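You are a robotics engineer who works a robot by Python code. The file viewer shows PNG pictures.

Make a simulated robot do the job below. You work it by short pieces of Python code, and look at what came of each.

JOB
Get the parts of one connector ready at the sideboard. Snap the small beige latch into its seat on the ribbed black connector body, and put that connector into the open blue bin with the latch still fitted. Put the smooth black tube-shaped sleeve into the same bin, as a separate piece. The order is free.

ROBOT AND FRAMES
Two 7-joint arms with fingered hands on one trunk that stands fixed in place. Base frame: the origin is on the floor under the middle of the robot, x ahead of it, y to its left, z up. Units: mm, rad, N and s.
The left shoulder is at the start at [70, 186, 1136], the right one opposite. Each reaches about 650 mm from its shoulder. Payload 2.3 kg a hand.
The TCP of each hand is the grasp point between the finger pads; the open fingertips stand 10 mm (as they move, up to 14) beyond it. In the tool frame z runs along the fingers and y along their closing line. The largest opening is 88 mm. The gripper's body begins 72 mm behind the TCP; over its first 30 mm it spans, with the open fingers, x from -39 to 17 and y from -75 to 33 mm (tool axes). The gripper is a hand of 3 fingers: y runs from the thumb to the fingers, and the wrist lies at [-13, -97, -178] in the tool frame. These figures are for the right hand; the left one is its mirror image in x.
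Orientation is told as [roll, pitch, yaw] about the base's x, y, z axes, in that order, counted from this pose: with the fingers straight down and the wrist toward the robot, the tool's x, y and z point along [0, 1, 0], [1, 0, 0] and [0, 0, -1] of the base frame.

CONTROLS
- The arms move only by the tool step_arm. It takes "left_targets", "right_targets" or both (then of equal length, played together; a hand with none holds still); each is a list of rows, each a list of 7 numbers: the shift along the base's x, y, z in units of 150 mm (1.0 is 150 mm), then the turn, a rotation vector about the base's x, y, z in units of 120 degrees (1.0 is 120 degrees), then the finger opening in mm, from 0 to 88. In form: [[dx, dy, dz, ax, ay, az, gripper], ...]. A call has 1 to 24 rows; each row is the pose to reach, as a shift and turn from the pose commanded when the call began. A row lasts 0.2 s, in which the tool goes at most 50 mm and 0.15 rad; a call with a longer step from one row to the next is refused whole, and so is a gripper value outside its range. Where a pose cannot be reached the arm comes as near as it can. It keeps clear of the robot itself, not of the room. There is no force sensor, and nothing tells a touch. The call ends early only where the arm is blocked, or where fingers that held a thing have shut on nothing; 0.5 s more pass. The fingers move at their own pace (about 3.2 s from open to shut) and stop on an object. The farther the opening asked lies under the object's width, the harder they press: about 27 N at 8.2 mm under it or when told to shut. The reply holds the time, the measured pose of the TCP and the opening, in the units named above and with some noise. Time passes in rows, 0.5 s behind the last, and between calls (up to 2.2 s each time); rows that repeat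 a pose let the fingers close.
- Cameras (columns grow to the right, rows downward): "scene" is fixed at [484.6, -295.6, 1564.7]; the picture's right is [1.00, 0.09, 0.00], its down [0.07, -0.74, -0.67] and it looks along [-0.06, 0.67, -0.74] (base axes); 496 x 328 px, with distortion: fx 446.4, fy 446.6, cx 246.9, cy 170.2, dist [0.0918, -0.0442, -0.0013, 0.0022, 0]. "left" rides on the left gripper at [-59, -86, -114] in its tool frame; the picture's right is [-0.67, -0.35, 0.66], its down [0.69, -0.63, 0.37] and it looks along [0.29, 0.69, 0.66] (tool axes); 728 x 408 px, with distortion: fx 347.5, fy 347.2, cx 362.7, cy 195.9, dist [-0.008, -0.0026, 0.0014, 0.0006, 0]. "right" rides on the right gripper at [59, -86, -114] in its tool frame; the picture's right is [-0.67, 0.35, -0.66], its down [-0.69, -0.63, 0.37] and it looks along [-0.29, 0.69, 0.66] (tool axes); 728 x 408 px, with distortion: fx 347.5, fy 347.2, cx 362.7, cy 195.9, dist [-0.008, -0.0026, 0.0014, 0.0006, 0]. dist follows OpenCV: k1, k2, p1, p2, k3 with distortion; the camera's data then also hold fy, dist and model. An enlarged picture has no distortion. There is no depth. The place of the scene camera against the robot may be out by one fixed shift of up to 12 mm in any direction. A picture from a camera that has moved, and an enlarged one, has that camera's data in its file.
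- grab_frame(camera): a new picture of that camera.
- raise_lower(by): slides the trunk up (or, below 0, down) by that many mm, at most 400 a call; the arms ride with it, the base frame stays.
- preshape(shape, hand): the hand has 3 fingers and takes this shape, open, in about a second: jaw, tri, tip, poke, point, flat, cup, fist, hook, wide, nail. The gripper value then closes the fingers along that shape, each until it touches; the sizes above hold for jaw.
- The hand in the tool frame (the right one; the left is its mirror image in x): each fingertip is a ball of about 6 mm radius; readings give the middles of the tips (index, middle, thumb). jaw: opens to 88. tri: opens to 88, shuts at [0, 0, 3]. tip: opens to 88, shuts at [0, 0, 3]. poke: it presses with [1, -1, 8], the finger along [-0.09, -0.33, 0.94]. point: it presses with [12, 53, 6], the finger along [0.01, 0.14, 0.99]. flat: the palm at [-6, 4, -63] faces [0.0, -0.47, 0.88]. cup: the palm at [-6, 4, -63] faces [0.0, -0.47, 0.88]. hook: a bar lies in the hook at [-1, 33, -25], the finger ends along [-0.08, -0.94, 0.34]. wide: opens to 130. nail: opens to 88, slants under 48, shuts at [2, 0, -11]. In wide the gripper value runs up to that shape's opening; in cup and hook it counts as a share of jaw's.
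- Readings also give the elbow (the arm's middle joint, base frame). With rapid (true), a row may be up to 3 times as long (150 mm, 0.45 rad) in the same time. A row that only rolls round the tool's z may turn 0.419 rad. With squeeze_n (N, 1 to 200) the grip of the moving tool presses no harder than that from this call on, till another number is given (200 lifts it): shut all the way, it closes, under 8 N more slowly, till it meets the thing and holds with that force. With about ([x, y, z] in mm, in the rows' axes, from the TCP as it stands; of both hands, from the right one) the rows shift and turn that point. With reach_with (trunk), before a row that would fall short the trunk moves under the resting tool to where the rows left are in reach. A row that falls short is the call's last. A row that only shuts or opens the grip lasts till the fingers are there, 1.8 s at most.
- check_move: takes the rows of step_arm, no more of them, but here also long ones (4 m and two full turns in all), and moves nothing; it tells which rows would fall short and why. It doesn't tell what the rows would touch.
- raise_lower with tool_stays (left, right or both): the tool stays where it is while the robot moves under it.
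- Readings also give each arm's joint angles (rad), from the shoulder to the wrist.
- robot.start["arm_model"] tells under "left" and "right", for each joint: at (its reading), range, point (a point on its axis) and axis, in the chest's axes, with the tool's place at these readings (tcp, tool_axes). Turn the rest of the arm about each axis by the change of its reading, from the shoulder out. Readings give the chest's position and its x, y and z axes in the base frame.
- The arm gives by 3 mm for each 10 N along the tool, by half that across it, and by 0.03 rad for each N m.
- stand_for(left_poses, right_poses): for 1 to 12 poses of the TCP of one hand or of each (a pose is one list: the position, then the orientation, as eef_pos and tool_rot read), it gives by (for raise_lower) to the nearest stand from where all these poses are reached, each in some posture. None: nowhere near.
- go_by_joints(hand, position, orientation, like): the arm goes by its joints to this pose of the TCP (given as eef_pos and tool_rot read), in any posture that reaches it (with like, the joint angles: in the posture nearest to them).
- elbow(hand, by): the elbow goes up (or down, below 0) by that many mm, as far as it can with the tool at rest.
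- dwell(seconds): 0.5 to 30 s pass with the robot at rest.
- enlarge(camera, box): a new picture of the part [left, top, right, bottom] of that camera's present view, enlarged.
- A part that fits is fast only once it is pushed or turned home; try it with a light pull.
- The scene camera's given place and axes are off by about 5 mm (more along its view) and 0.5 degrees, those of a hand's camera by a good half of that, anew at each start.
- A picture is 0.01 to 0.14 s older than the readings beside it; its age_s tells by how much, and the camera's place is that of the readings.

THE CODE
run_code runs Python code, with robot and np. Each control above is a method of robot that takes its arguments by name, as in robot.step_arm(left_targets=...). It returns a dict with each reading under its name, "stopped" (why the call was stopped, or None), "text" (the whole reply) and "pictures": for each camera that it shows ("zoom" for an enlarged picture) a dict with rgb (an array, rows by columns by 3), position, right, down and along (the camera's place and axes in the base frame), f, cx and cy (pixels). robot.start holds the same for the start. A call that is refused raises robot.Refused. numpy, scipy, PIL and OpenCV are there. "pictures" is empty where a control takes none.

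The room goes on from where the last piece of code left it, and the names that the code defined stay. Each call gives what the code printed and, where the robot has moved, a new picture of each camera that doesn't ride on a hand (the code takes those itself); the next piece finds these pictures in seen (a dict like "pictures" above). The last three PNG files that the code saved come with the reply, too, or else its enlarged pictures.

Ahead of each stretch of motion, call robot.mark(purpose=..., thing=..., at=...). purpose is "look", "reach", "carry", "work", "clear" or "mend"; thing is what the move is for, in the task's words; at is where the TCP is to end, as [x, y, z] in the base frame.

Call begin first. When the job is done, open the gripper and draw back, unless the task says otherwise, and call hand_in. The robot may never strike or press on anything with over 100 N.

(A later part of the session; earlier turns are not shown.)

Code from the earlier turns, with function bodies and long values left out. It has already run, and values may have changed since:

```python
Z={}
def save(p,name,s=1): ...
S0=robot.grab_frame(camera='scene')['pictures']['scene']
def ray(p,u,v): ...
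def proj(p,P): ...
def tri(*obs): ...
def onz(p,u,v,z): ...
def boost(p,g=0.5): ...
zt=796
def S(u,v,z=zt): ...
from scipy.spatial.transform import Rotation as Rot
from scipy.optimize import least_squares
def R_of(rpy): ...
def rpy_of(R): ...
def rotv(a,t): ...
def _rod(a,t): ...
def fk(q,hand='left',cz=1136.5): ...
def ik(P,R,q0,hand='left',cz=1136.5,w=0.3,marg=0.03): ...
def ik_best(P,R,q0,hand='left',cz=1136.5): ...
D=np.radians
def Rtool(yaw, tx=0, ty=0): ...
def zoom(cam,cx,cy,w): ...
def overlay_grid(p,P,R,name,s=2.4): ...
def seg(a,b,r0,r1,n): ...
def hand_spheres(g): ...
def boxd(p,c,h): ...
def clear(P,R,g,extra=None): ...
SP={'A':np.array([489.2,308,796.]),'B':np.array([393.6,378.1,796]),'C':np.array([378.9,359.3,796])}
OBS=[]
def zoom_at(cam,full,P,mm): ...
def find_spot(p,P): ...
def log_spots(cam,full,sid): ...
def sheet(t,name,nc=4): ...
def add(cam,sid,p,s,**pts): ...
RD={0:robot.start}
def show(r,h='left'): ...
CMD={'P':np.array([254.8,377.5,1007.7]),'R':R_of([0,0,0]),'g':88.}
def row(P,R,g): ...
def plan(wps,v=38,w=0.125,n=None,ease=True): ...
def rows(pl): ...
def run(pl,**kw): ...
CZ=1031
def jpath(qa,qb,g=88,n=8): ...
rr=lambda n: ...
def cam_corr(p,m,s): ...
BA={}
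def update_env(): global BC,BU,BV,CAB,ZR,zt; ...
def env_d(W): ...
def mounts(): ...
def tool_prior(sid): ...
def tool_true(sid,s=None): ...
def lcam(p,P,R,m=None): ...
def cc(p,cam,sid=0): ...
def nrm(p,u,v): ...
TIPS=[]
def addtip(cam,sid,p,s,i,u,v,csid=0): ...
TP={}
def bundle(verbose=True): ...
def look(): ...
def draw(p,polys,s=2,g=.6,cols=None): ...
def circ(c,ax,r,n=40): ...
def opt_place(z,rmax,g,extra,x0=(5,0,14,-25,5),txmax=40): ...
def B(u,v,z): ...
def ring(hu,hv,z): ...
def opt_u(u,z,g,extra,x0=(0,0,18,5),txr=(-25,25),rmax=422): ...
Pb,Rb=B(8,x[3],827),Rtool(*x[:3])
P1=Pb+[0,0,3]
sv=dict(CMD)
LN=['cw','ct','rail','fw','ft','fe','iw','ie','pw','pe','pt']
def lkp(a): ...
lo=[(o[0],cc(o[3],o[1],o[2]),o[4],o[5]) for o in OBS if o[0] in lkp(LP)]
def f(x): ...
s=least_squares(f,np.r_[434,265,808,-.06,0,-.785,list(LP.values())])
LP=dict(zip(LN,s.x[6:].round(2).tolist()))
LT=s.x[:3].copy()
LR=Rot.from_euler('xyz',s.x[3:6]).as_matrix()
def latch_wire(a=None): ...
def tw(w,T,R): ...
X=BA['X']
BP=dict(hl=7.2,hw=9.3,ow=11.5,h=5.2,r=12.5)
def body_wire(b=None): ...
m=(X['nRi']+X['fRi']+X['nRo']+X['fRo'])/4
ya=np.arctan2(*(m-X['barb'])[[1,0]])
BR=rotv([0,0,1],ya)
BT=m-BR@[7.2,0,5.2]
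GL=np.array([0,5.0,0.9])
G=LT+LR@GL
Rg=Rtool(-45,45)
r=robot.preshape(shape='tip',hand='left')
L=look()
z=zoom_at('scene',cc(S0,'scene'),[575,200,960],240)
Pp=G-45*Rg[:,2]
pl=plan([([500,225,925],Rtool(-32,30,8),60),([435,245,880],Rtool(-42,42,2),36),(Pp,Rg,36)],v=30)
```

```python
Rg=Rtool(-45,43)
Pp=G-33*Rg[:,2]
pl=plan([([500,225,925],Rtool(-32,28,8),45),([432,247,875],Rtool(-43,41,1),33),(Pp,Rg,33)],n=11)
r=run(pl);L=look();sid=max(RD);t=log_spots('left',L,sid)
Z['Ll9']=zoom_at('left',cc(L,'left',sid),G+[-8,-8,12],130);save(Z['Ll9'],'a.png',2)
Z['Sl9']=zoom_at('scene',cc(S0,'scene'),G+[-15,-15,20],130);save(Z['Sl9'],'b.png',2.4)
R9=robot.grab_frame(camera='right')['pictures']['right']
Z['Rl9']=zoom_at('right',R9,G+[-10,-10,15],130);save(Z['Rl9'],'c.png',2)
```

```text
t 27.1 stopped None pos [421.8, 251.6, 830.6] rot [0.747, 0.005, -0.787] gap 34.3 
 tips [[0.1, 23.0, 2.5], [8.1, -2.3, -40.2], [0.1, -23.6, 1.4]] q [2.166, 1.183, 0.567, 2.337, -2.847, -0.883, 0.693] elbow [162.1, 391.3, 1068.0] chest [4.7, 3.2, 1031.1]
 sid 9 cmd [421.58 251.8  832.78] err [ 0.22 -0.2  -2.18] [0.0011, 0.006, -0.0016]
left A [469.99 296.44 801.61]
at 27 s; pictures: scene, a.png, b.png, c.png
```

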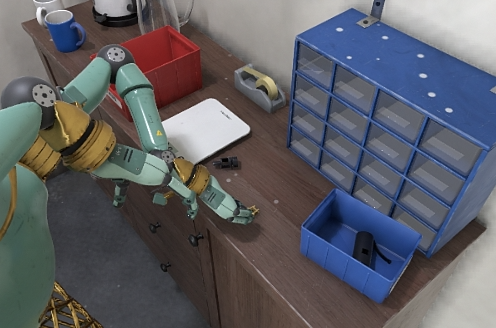

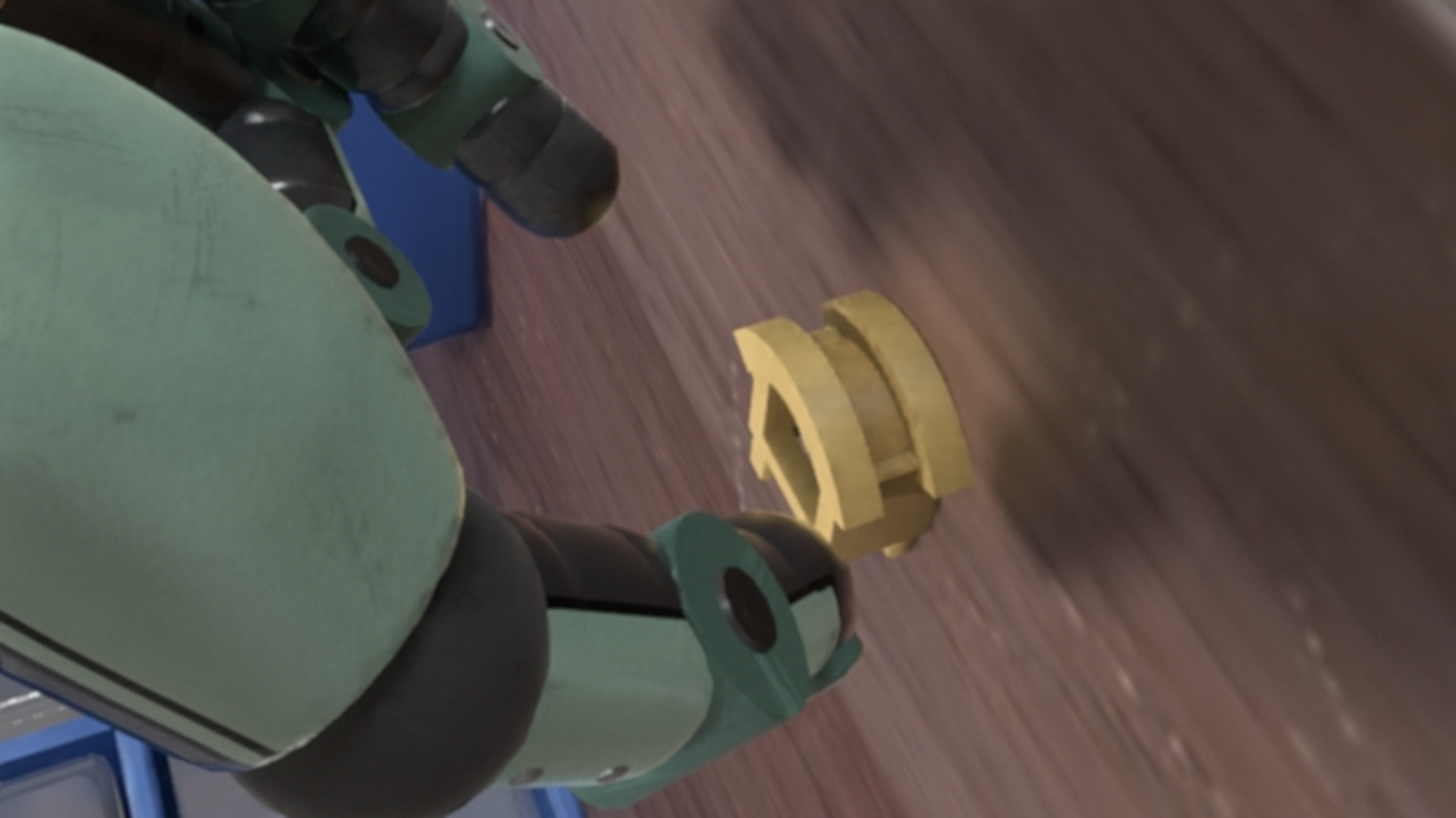

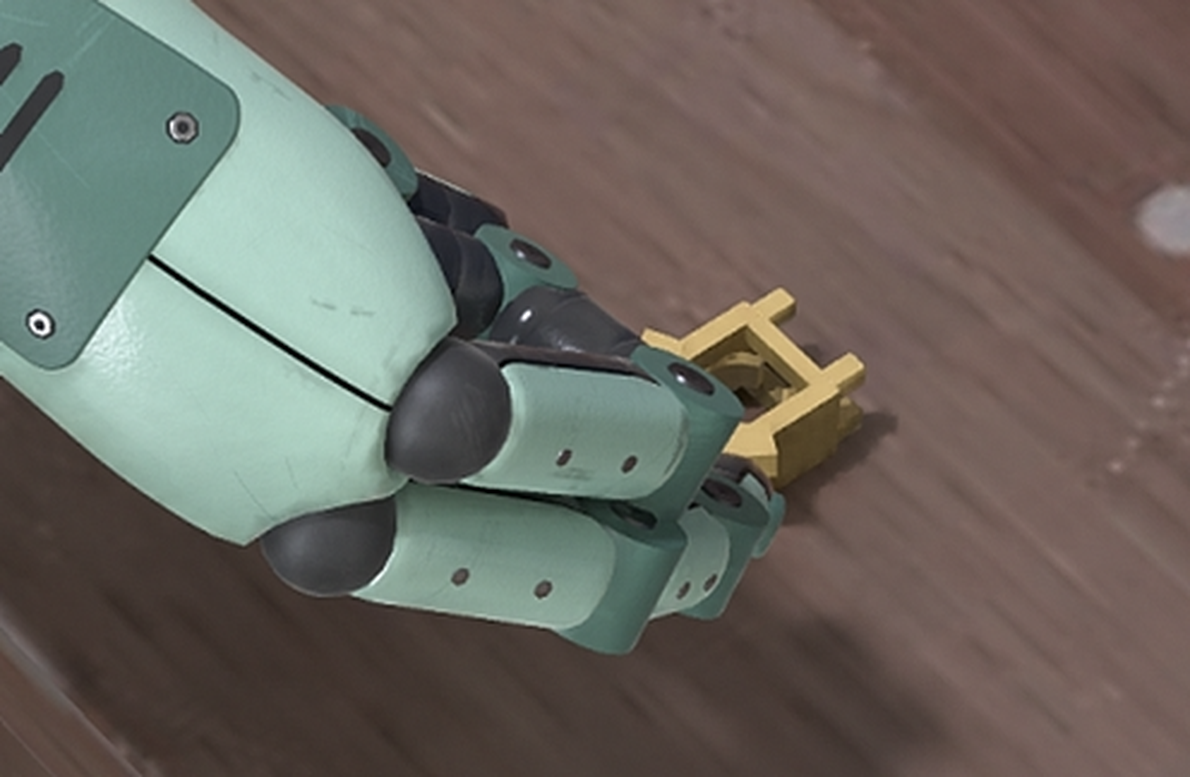

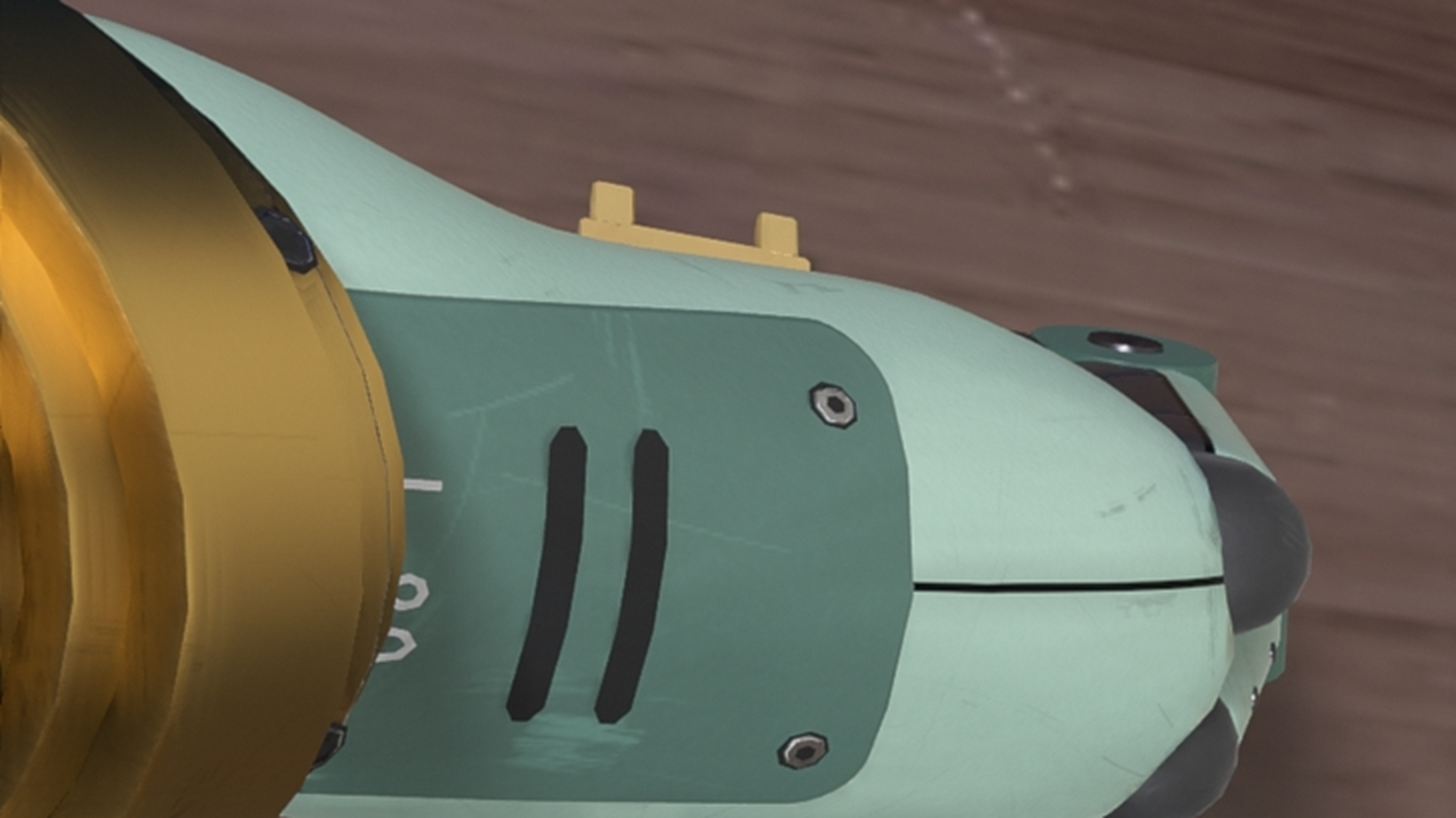

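```python
OBS[:]=[o for o in OBS if not (o[0]=='A' and o[2]==9)]
add('left',9,Z['Ll9'],2,capR=(733,331),capL=(842,530),uppL=(884,517),lowL=(933,498),botL=(972,485),lowR=(820,307),inR=(763,432))
add('right',9,Z['Rl9'],2,pegL=(594,181),pegR=(795,216),endL=(581,218),endR=(809,258))
t=log_spots('right',R9,9)
addtip('left',9,Z['Ll9'],2,0,558,175)
HOB=[]
def addh(cam,sid,p,s,csid=0,**pts):
    for k,(u,v) in pts.items(): HOB.append((k,cam,sid,nrm(p,(u+.5)/s-.5,(v+.5)/s-.5),p,csid))
addh('scene',9,Z['Sl9'],2.4,pf=(182,127),mf=(40,324));addh('right',9,Z['Rl9'],2,9,pf=(833,404),mf=(802,750))
addh('scene',8,Z['tip8'],2.2,mf=(493,197),mr=(354,144),pf=(531,102))
addh('scene',7,Z['bin7'],2.2,mf=(396,84),mr=(304,47));addh('scene',5,Z['bin5'],2.2,mf=(524,111),mr=(424,104))
addh('scene',1,Z['cam'],2.4,mf=(817,365),mr=(693,315));addh('scene',3,Z['Ss3'],2,mf=(532,131));addh('scene',0,Z['Lh'],2.4,mf=(645,12))
BA['H']={'mf':np.array([-3,-5,-100.]),'mr':np.array([-3,-35,-120.]),'pf':np.array([23,-5,-100.])}
def bundle(verbose=True):
    names=sorted({o[0] for o in OBS});names=[n for n in names if len({(o[1],o[2]) for o in OBS if o[0]==n})>1]
    obs=[o for o in OBS if o[0] in names];hn=sorted(BA['H'])
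    sids=sorted({(o[1],o[2]) for o in obs if o[1]!='scene'}|{('left',t[1]) for t in TIPS}|{('left',t[2]) for t in HOB});cams=['scene','left','right']
    for c,s in sids:
        if c=='left': TP[s]=tool_prior(s)
    X0=[BA['X'][n] if n in BA.get('X',{}) else tri(*[o[3:] for o in obs if o[0]==n])[0] for n in names]+[BA['H'][n] for n in hn]
    sm={'scene':np.r_[[8]*3,[.008]*3],'left':np.r_[[2.2]*3,[.004]*3],'right':np.r_[[2.2]*3,[.004]*3]};ss=np.r_[[.6]*3,[.002]*3]
    grp={}
    for o in obs:
        p=o[3]
        sig=(0.14 if 'dist' not in p else 0.8)/(446 if o[1]=='scene' else 347)*(4 if o[0] in('strap','cab') else 1)
        grp.setdefault((o[1],o[2]),[p,[],[],[]]);g=grp[(o[1],o[2])];g[1].append(names.index(o[0]));g[2].append(nrm(p,o[4],o[5]));g[3].append(sig)
    flat=[i for i,n in enumerate(names) if n in SP or n.startswith('T_')]
    def unpack(x):
        M={c:x[6*i:6*i+6]*sm[c] for i,c in enumerate(cams)};k=18
        Sx={s:x[k+6*i:k+6*i+6]*ss for i,s in enumerate(sids)};k+=6*len(sids)
        return M,Sx,x[k],x[k+1:].reshape(-1,3)
    def f(x,rep=False):
        M,Sx,z,X=unpack(x);out=[x[:18+6*len(sids)],(X[flat,2]-z)/.03];C={};T={k[1]:tool_true(k[1],Sx[k]) for k in sids if k[0]=='left'}
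        def cam(p,key):
            if key not in C:
                q=lcam(p,*T[key[1]],M['left']) if key[0]=='left' else cam_corr(p,M[key[0]],Sx.get(key,np.zeros(6)))
                C[key]=q['position'],np.array([q['right'],q['down'],q['along']]).T
            return C[key]
        for key,(p,ii,uv,sg) in grp.items():
            o,A=cam(p,key);d=(X[ii]-o)@A
            sg=np.hypot(sg,0.08/d[:,2]);e=(d[:,:2]/d[:,2:]-np.array(uv))/sg[:,None];out.append(e.ravel())
            if rep:
                for i,ee in zip(ii,e):
                    if abs(ee).max()>3: print('  off',key,names[i],ee)
        for c,sid,tp,uv,p,csid in TIPS+[(c,sid,X[len(names)+hn.index(k)],uv,p,csid) for k,c,sid,uv,p,csid in HOB]:
            P,R=T[sid];o,A=cam(p,(c,sid if c=='left' else csid));d=(P+R@tp-o)@A
            out.append((d[:2]-uv*d[2])/(.6 if c=='left' else .25))
            if rep and (c=='left' or abs(out[-1]).max()>2): print('  tip',c,sid,d[:2]-uv*d[2])
        return np.concatenate(out)
    s=least_squares(f,np.r_[np.zeros(18+6*len(sids)),BA['z'],np.ravel(X0)],loss='soft_l1',f_scale=2.5,max_nfev=25,ftol=1e-5)
    f(s.x,True)
    M,Sx,z,X=unpack(s.x);BA.update(M=M,S=Sx,z=z,X=dict(zip(names,X)),H=dict(zip(hn,X[len(names):])))
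    sd=np.sqrt(np.diag(np.linalg.inv(s.jac.T@s.jac)))
    print('rms',np.sqrt(np.mean(s.fun**2)).round(2),'max',abs(s.fun).max().round(1),'z',z.round(2),'+-',sd[18+6*len(sids)].round(2))
    for c in cams: print(c,M[c][:3],M[c][3:]*1000)
    print('left sd',(sd[6:12]*sm['left'])[:3],BA['H'])
    if verbose:
        for k in sids: print(k,Sx[k][:3],Sx[k][3:]*1000)
bundle()
def fit_latch():
    global LP,LT,LR
    lo=[(o[0],cc(o[3],o[1],o[2]),o[4],o[5]) for o in OBS if o[0] in lkp(LP)]
    def f(x):
        a=dict(zip(LN,x[6:]));k=lkp(a);R=Rot.from_euler('xyz',x[3:6]).as_matrix()
        return np.concatenate([(proj(p,x[:3]+R@k[n])[0]-[u,v])*((x[:3]-p['position'])@p['along'])/p['f'] for n,p,u,v in lo])
    s=least_squares(f,np.r_[434,265,808,-.06,0,-.785,list(LP.values())]);LP=dict(zip(LN,s.x[6:].round(2).tolist()))
    LT=s.x[:3].copy();LR=Rot.from_euler('xyz',s.x[3:6]).as_matrix();print(LT,np.degrees(s.x[3:6]),LP,'rms',s.fun.std())
fit_latch()
P,R=tool_true(9);print('true',P,'cmd',CMD['P'],Rot.from_matrix(R@CMD['R'].T).as_rotvec()*1000,'G',LT+LR@GL,'G in tool',R.T@(LT+LR@GL-P))
p=cc(Z['Ll9'],'left',9);tips=np.array(RD[9]['left_fingertips'])@R.T+P
save(draw(p,tw(latch_wire(),LT,LR)+[circ(t,t-p['position'],6) for t in tips],2,.7),'a.png')
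for nme,u,v,xx in (('index DIP',503,30,-8.5),('thumb IP',749,608,-8.5)):
    o,d=ray(p,u/2,v/2);o=R.T@(o-P);d=R.T@d
    print(nme,[o+d*(x-o[0])/d[0] for x in (-7,-9,-11)])
```

```text
right A [486.98 307.68 801.61]
  tip left 3 [-0.72 -0.61]
  tip left 3 [0.74 0.4 ]
  tip left 9 [-0.27 -0.29]
  tip scene 7 [ 0.54 -0.06]
  tip scene 7 [-0.6  -0.01]
rms 0.5 max 2.6 z 801.26 +- 0.71
scene [ 2.88  3.06 -2.43] [ 2.63 -8.61  6.43]
left [-1.14 -1.36 -0.31] [-0.31  3.33 -2.55]
right [1.45 2.48 1.23] [ 0.43  1.02 -3.7 ]
left sd [0.52 0.48 0.7 ] {'mf': array([ -4.36,  -0.39, -96.55]), 'mr': array([  -3.45,  -28.56, -108.13]), 'pf': array([ 20.61,  -0.55, -95.18])}
('left', 0) [0.14 0.05 0.4 ] [-0.3  -0.8   0.55]
('left', 1) [-0.15  0.03 -0.31] [-0.65  1.93  0.48]
('left', 2) [ 0.29 -0.27 -0.33] [ 0.2   0.02 -1.52]
('left', 3) [-0.07  0.15  0.15] [-0.29 -0.92 -0.51]
('left', 5) [-0.5   0.43  0.26] [ 0.09 -0.21  0.01]
('left', 7) [ 0.15 -0.26 -0.35] [ 0.33  0.16 -0.13]
('left', 8) [ 0.43 -0.53 -0.39] [0.54 0.18 0.27]
('left', 9) [-0.31  0.66  0.65] [-0.6  -1.18  0.45]
('right', 0) [-0.13 -0.12 -0.09] [-1.06  0.03  0.71]
('right', 1) [ 0.04 -0.03  0.01] [-0.09 -0.23 -0.16]
('right', 9) [ 0.08 -0.06  0.02] [0.41 0.2  0.02]
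[433.99 264.29 807.85] [ -3.07  -0.03 -44.96] {'cw': 11.59, 'ct': 6.53, 'rail': 3.93, 'fw': 8.4, 'ft': 5.47, 'fe': 12.04, 'iw': 5.57, 'ie': 9.87, 'pw': 7.42, 'pe': 16.65, 'pt': 5.52} rms 0.09049480430411451
true [421.14 251.91 831.46] cmd [421.58 251.8  832.78] [ 1.05  4.34 -0.04] G [437.55 267.86 808.49] G in tool [ 1.15  0.41 32.4 ]
index DIP [array([-7.  , 30.06, -8.21]), array([ -9.  ,  25.66, -12.33]), array([-11.  ,  21.27, -16.45])]
thumb IP [array([ -7.  , -31.95, -14.75]), array([ -9.  , -33.97, -18.62]), array([-11.  , -35.99, -22.49])]
at 27 s; pictures: a.png
```

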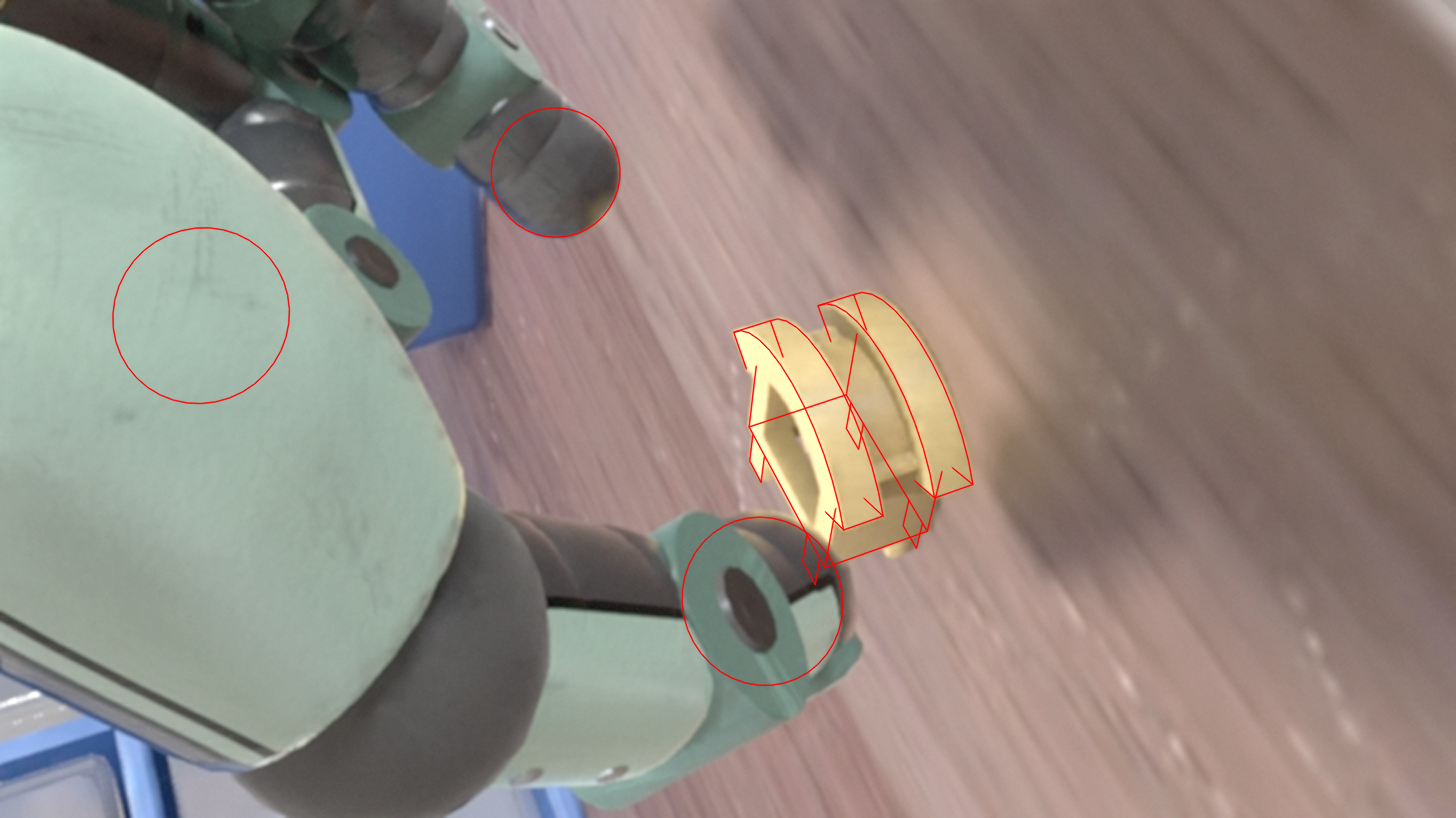

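```python
zt=BA['z']
for k in SP: SP[k]=BA['X'][k].copy()
GL=np.array([0,5.5,1.1]);G=LT+LR@GL
Pg=G-2.5*Rg[:,2]+[0.2,0,0.8]
robot.mark(purpose='reach',thing='small beige latch',at=Pg.round(1).tolist())
r=run(plan([(Pg,Rg,33)],n=5));L=look();sid=max(RD)
z=zoom_at('left',cc(L,'left',sid),G+[-2,-2,0],100);Z['Ll10']=z
Z['Sl10']=zoom_at('scene',cc(S0,'scene'),G+[-25,-25,30],150)
R10=robot.grab_frame(camera='right')['pictures']['right']
Z['Rl10']=zoom_at('right',R10,G+[-10,-10,15],130)
save(z,'a.png',2);save(Z['Sl10'],'b.png',2.4);save(Z['Rl10'],'c.png',2)
```

```text
t 29.2 stopped None pos [437.3, 265.8, 809.4] rot [0.749, 0.0, -0.787] gap 32.1 
 tips [[0.1, 23.0, 2.5], [8.1, -2.3, -40.2], [1.0, -24.4, 2.9]] q [1.726, 1.278, 0.99, 2.203, -2.859, -0.827, 0.518] elbow [154.9, 400.2, 1031.4] chest [2.5, 2.2, 1029.9]
 sid 10 cmd [436.91 267.02 811.29] err [ 0.39 -1.22 -1.89] [-0.0011, 0.0011, -0.0016]
at 29 s; pictures: scene, a.png, b.png, c.png
```

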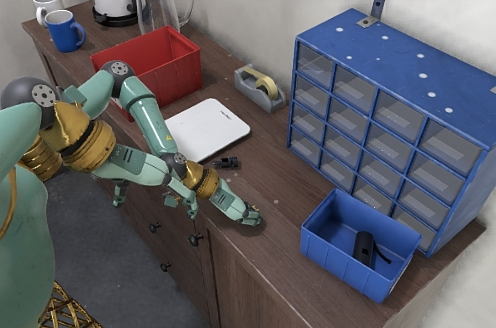

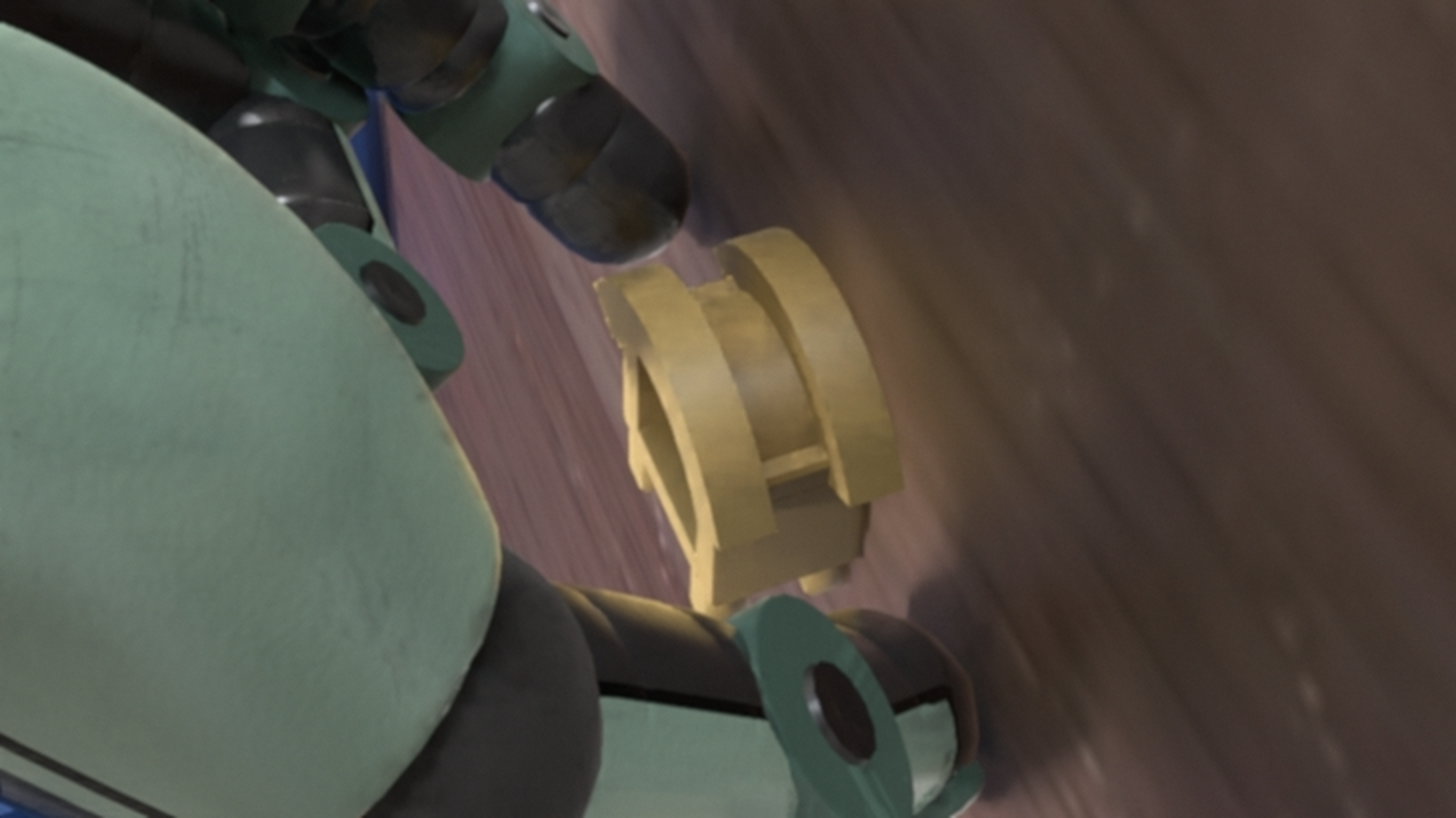

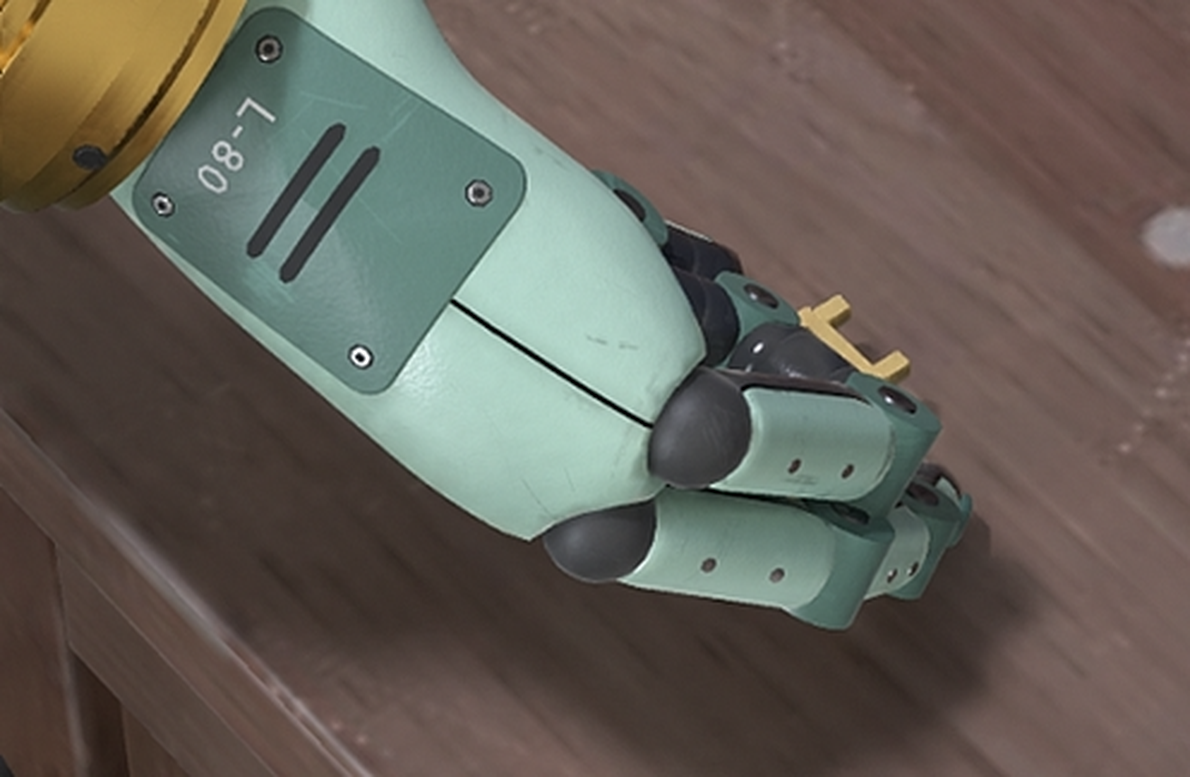

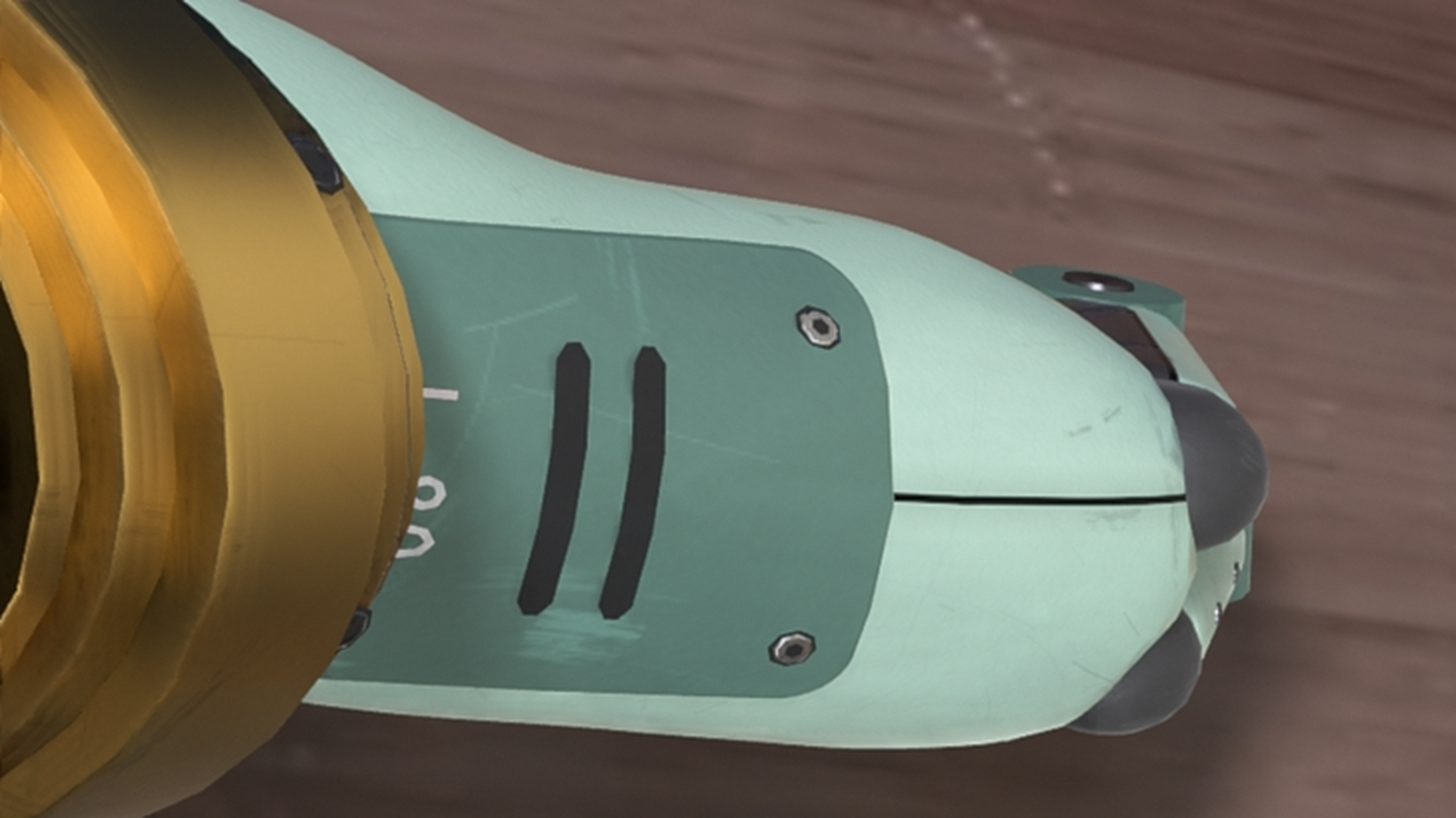

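```python
add('left',10,Z['Ll10'],2,capR=(593,282),capL=(718,549),uppL=(777,533),lowL=(849,506),botL=(904,489),lowR=(713,249))
addh('scene',10,Z['Sl10'],2.4,pf=(479,192),mf=(361,356),mr=(162,204));addh('right',10,Z['Rl10'],2,10,pf=(819,327),mf=(792,648))
t=log_spots('right',R10,10);addtip('left',10,Z['Ll10'],2,0,609,181)
bundle(False);fit_latch()
P,R=tool_true(10);print('true',P,'cmd',CMD['P'],Rot.from_matrix(R@CMD['R'].T).as_rotvec()*1000)
print('pinch point in latch frame',LR.T@(P+R@[0.2,0,2.6]-LT),'tips',(np.array(RD[10]['left_fingertips'])@R.T+P-LT)@LR)
```

```text
right A [487.11 307.98 801.26]
  tip left 3 [-0.79 -0.68]
  tip left 3 [0.66 0.35]
  tip left 9 [-0.33 -0.35]
  tip left 10 [0.28 0.17]
  tip scene 7 [ 0.61 -0.12]
  tip scene 7 [-0.71  0.06]
rms 0.5 max 2.8 z 801.2 +- 0.61
scene [ 2.92  2.93 -2.55] [ 2.48 -8.68  6.64]
left [-1.12 -1.27 -0.16] [-0.25  3.59 -2.58]
right [1.21 2.47 1.13] [ 0.29  1.42 -3.65]
left sd [0.47 0.44 0.66] {'mf': array([ -4.39,  -0.36, -96.57]), 'mr': array([  -4.06,  -28.33, -108.83]), 'pf': array([ 20.57,  -0.54, -95.18])}
[433.94 264.31 807.8 ] [ -3.12  -0.01 -44.98] {'cw': 11.6, 'ct': 6.53, 'rail': 3.94, 'fw': 8.41, 'ft': 5.46, 'fe': 12.05, 'iw': 5.57, 'ie': 9.87, 'pw': 7.42, 'pe': 16.65, 'pt': 5.5} rms 0.08814189717379177
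true [437.23 265.64 809.68] cmd [436.91 267.02 811.29] [ 0.26 -1.49 -0.01]
pinch point in latch frame [1.39 5.17 0.41] tips [[ 24.39   5.02   0.42]
 [ -0.95 -20.25  35.73]
 [-23.01   5.95   0.76]]
at 29 s; pictures: 123_zoom.png
```

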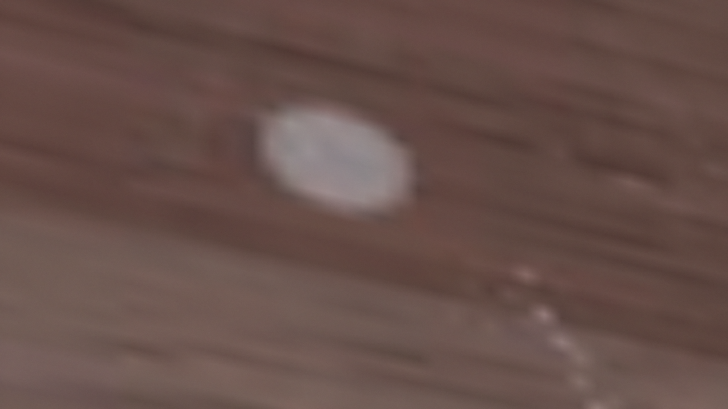

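```python
Pg2=CMD['P']+LR@[-0.7,0.2,0.4]
r=run([(Pg2,Rg,24),(Pg2,Rg,0),(Pg2,Rg,0)],squeeze_n=5);L=look();sid=max(RD)
z=zoom('left',385,270,170);Z['Ll11']=z;save(boost(z,.8),'a.png',2)
Z['Sl11']=zoom_at('scene',cc(S0,'scene'),G+[-5,-5,10],80);save(Z['Sl11'],'b.png',2)
```

```text
t 30.9 stopped None pos [437.6, 266.6, 810.5] rot [0.749, -0.001, -0.787] gap 17.7 
 tips [[-0.7, 14.3, 2.8], [7.0, -2.9, -43.7], [-0.1, -14.1, 3.1]] q [1.731, 1.285, 0.99, 2.206, -2.854, -0.822, 0.511] elbow [153.7, 398.4, 1031.4] chest [3.2, 3.3, 1030.2]
 sid 11 cmd [436.57 267.67 811.67] err [ 1.03 -1.07 -1.17] [-0.0018, 0.0003, -0.0016]
at 31 s; pictures: scene, a.png, b.png
```

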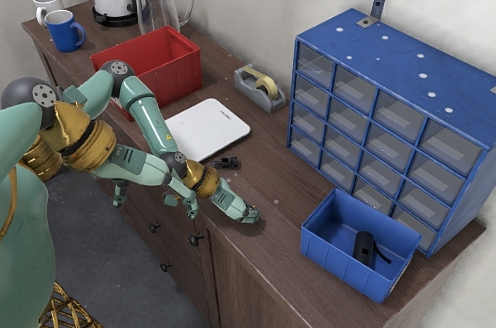

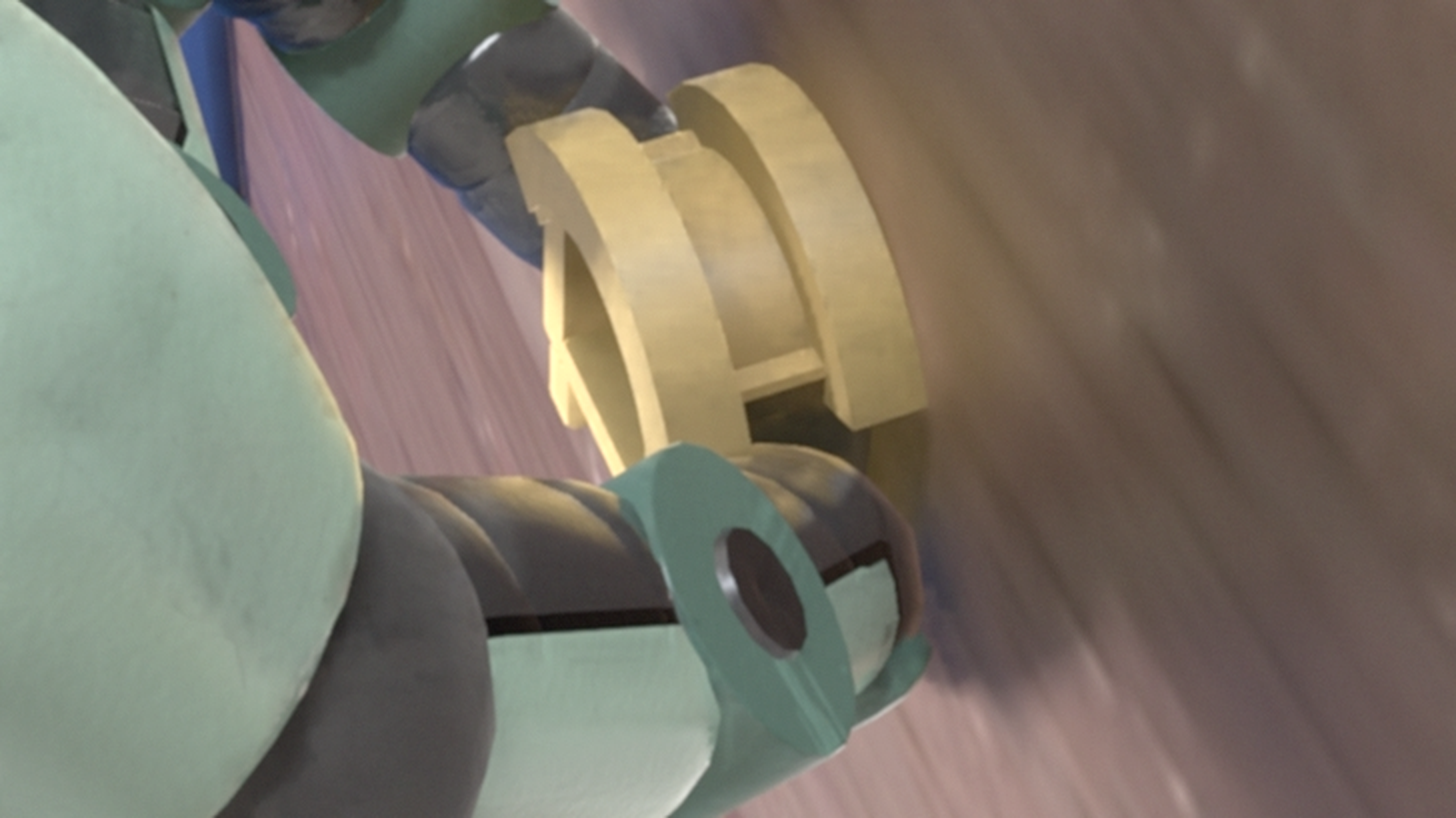

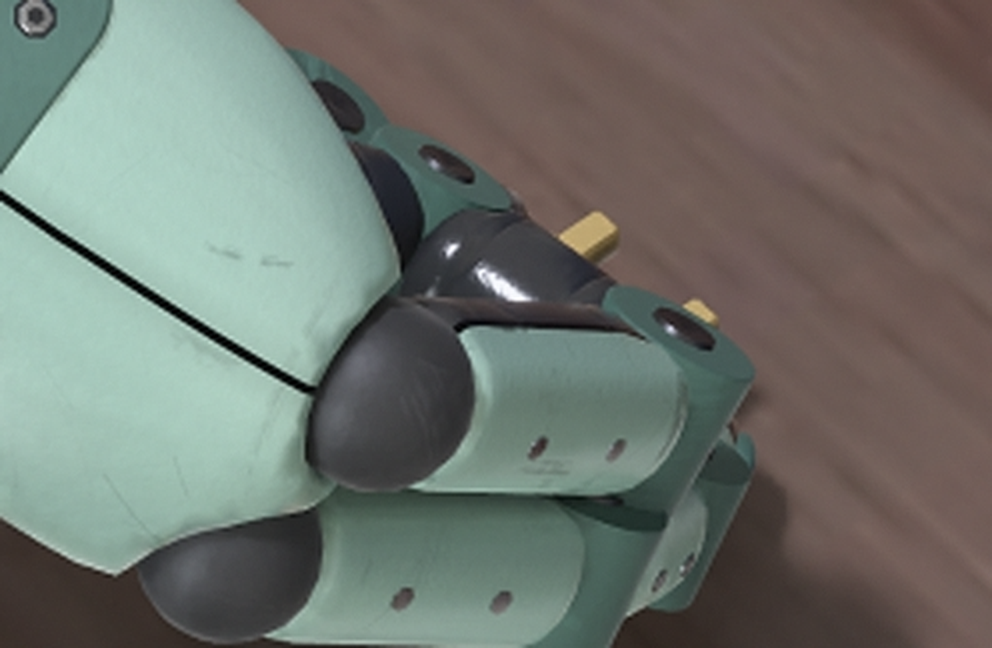

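```python
def toolcam(p): return lcam(p,np.zeros(3),np.eye(3))
def fit_pose(obs,T0,R0,sp=1.0,sr=.06,lines=(),sig=.1):
    # obs: (cam, scale, model point, u, v); lines: (cam, scale, model polyline, u, v)
    def f(x):
        T=T0+x[:3];R=Rot.from_rotvec(x[3:]).as_matrix()@R0;out=[x[:3]/sp,x[3:]/sr]
        for p,s,m,u,v in obs:
            out.append((proj(p,T+R@m)[0]-[(u+.5)/s-.5,(v+.5)/s-.5])*((T-p['position'])@p['along'])/p['f']/sig)
        for p,s,m,u,v in lines:
            q=proj(p,np.array(m)@R.T+T);c=np.array([(u+.5)/s-.5,(v+.5)/s-.5]);a=q[:-1];e=q[1:]-a
            t=np.clip(((c-a)*e).sum(1)/(e*e).sum(1),0,1);i=np.argmin(np.linalg.norm(a+t[:,None]*e-c,axis=1))
            out.append([(e[i,0]*(c-a[i])[1]-e[i,1]*(c-a[i])[0])/np.linalg.norm(e[i])*((T-p['position'])@p['along'])/p['f']/sig])
        return np.concatenate(out)
    s=least_squares(f,np.zeros(6),x_scale=[1,1,1,.05,.05,.05]);sd=np.sqrt(np.diag(np.linalg.inv(s.jac.T@s.jac)))
    print(' fit shift',s.x[:3],'rot deg',np.degrees(s.x[3:]),'sd',sd[:3],np.degrees(sd[3:]),'res',(s.fun[6:]*sig).round(2))
    return T0+s.x[:3],Rot.from_rotvec(s.x[3:]).as_matrix()@R0
def lobs(p,s,**k):
    kp=lkp(LP);return [(p,s,np.array(kp[n]),*uv) for n,uv in k.items()]
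P,R=tool_true(10);P=P+LR@[-0.7,0.2,0.4]
p=toolcam(Z['Ll11'])
HT,HR=fit_pose(lobs(p,2,capR=(505,139),lowR=(667,96),lowL=(854,430),botL=(928,407),inR=(566,341)),R.T@(LT-P),R.T@LR,sp=.6)
print(HT,HR,'tips in latch',(np.array(RD[11]['left_fingertips'])-HT)@HR)
save(draw(p,tw(latch_wire(),HT,HR),2,.8),'a.png')
X=BA['X'];m=(X['nRi']+X['fRi']+X['nRo']+X['fRo'])/4
BP.update(h=5.6)
BR=Rot.from_euler('xyz',[0,D(-1.5),D(12.0)]).as_matrix();BT=m-BR@[7.2,0,5.6];print('BT',BT)
SEAT=np.array([[0,0,-1],[1,0,0],[0,-1,0.]])
def tool_for(hc,dx=0,dy=0):
    # hc: height of the cap corners over the body's axis
    R=BR@SEAT@HR.T;return BT+BR@[dx,dy,hc]-R@HT,R
Pi,Ri=tool_for(40);print(Pi,np.degrees(rpy_of(Ri)))
wp=[(CMD['P']+[0,0,25],Rg,0),([425,305,870],Rtool(-15,25),0),([405,345,880],Rtool(28,0),0),([382,382,875],Rtool(70,-27),0),(Pi,Ri,0)]
pl=plan(wp,v=15,w=.135);q=np.array(RD[11]['left_joint angles']);print(len(pl))
for P,R,g in pl[::2]+[pl[-1]]:
    q,e=ik(P,R,q,cz=CZ);print(P.round(),q,round(e,1),fk(q,cz=CZ)[2][3].round(),np.round(clear(P,R,17)))
p=cc(S0,'scene');print('red bin',[onz(p,u/2.5,v/2.5,890).round() for u,v in [(228,143),(500,117),(300,215)]],'bottom',onz(p,505/2.5,220/2.5,801))
```

```text
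fit shift [-1.56  1.2  -0.67] rot deg [ 0.49  0.97 -1.03] sd [0.19 0.29 0.41] [0.53 0.68 0.27] res [ 0.08  0.11 -0.02  0.01 -0.01  0.02 -0.01 -0.01 -0.04 -0.07]
[-5.66  0.51 -1.39] [[ 0.02  0.7   0.71]
 [ 1.   -0.02 -0.01]
 [ 0.01  0.71 -0.7 ]] tips in latch [[ 13.91   6.2    0.48]
 [ -3.57 -21.05  38.81]
 [-14.47   7.38   0.88]]
BT [363.23 397.78 812.98]
[359.44 396.57 847.91] [-46.28  -1.11 101.67]
25
[437. 268. 820.] [ 1.77  1.3   0.99  2.2  -2.79 -0.81  0.46] 0.0 [ 151.  400. 1034.] [ 89. 175.   7.]
[436. 270. 845.] [ 1.86  1.3   1.04  2.22 -2.6  -0.91  0.43] 0.0 [ 151.  400. 1043.] [ 89. 172.  32.]
[431. 288. 862.] [ 1.94  1.3   1.1   2.18 -2.37 -1.04  0.5 ] 0.0 [ 150.  400. 1050.] [101. 160.  49.]
[424. 307. 871.] [ 1.98  1.3   1.14  2.1  -2.2  -1.14  0.59] 0.0 [ 148.  400. 1054.] [118. 147.  59.]
[418. 320. 875.] [ 1.99  1.34  1.16  2.07 -2.16 -1.2   0.77] 0.0 [ 141.  403. 1053.] [132. 131.  64.]
[412. 332. 879.] [ 2.01  1.37  1.18  2.04 -2.11 -1.26  0.95] 0.0 [ 133.  406. 1051.] [148. 119.  68.]
[406. 344. 880.] [ 2.02  1.41  1.2   2.01 -2.06 -1.31  1.12] 0.0 [ 126.  408. 1048.] [167. 111.  69.]
[399. 356. 880.] [ 2.01  1.5   1.2   2.07 -2.14 -1.32  1.37] 0.0 [ 107.  412. 1039.] [189. 108.  68.]
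[392. 368. 878.] [ 2.    1.59  1.19  2.14 -2.23 -1.33  1.63] 0.0 [  90.  415. 1031.] [210. 112.  65.]
[385. 379. 876.] [ 1.99  1.65  1.17  2.2  -2.32 -1.35  1.91] 0.0 [  75.  415. 1024.] [226. 116.  61.]
[376. 387. 871.] [ 1.96  1.68  1.11  2.3  -2.49 -1.43  2.26] 0.0 [  69.  415. 1020.] [233. 129.  56.]
[367. 393. 859.] [ 1.89  1.63  1.01  2.37 -2.7  -1.56  2.68] 0.0 [  80.  415. 1021.] [232. 138.  43.]
[359. 397. 848.] [ 2.94  1.66 -0.13  2.38 -2.83 -1.7   2.89] 2.9 [  87.  413. 1003.] [229. 145.  31.]
[359. 397. 848.] [ 2.94  1.66 -0.13  2.38 -2.83 -1.7   2.89] 2.9 [  87.  413. 1003.] [229. 145.  31.]
red bin [array([-22., 672., 890.]), array([253., 747., 890.]), array([ 86., 560., 890.])] bottom [260.98 684.81 801.  ]
at 31 s; pictures: a.png
```

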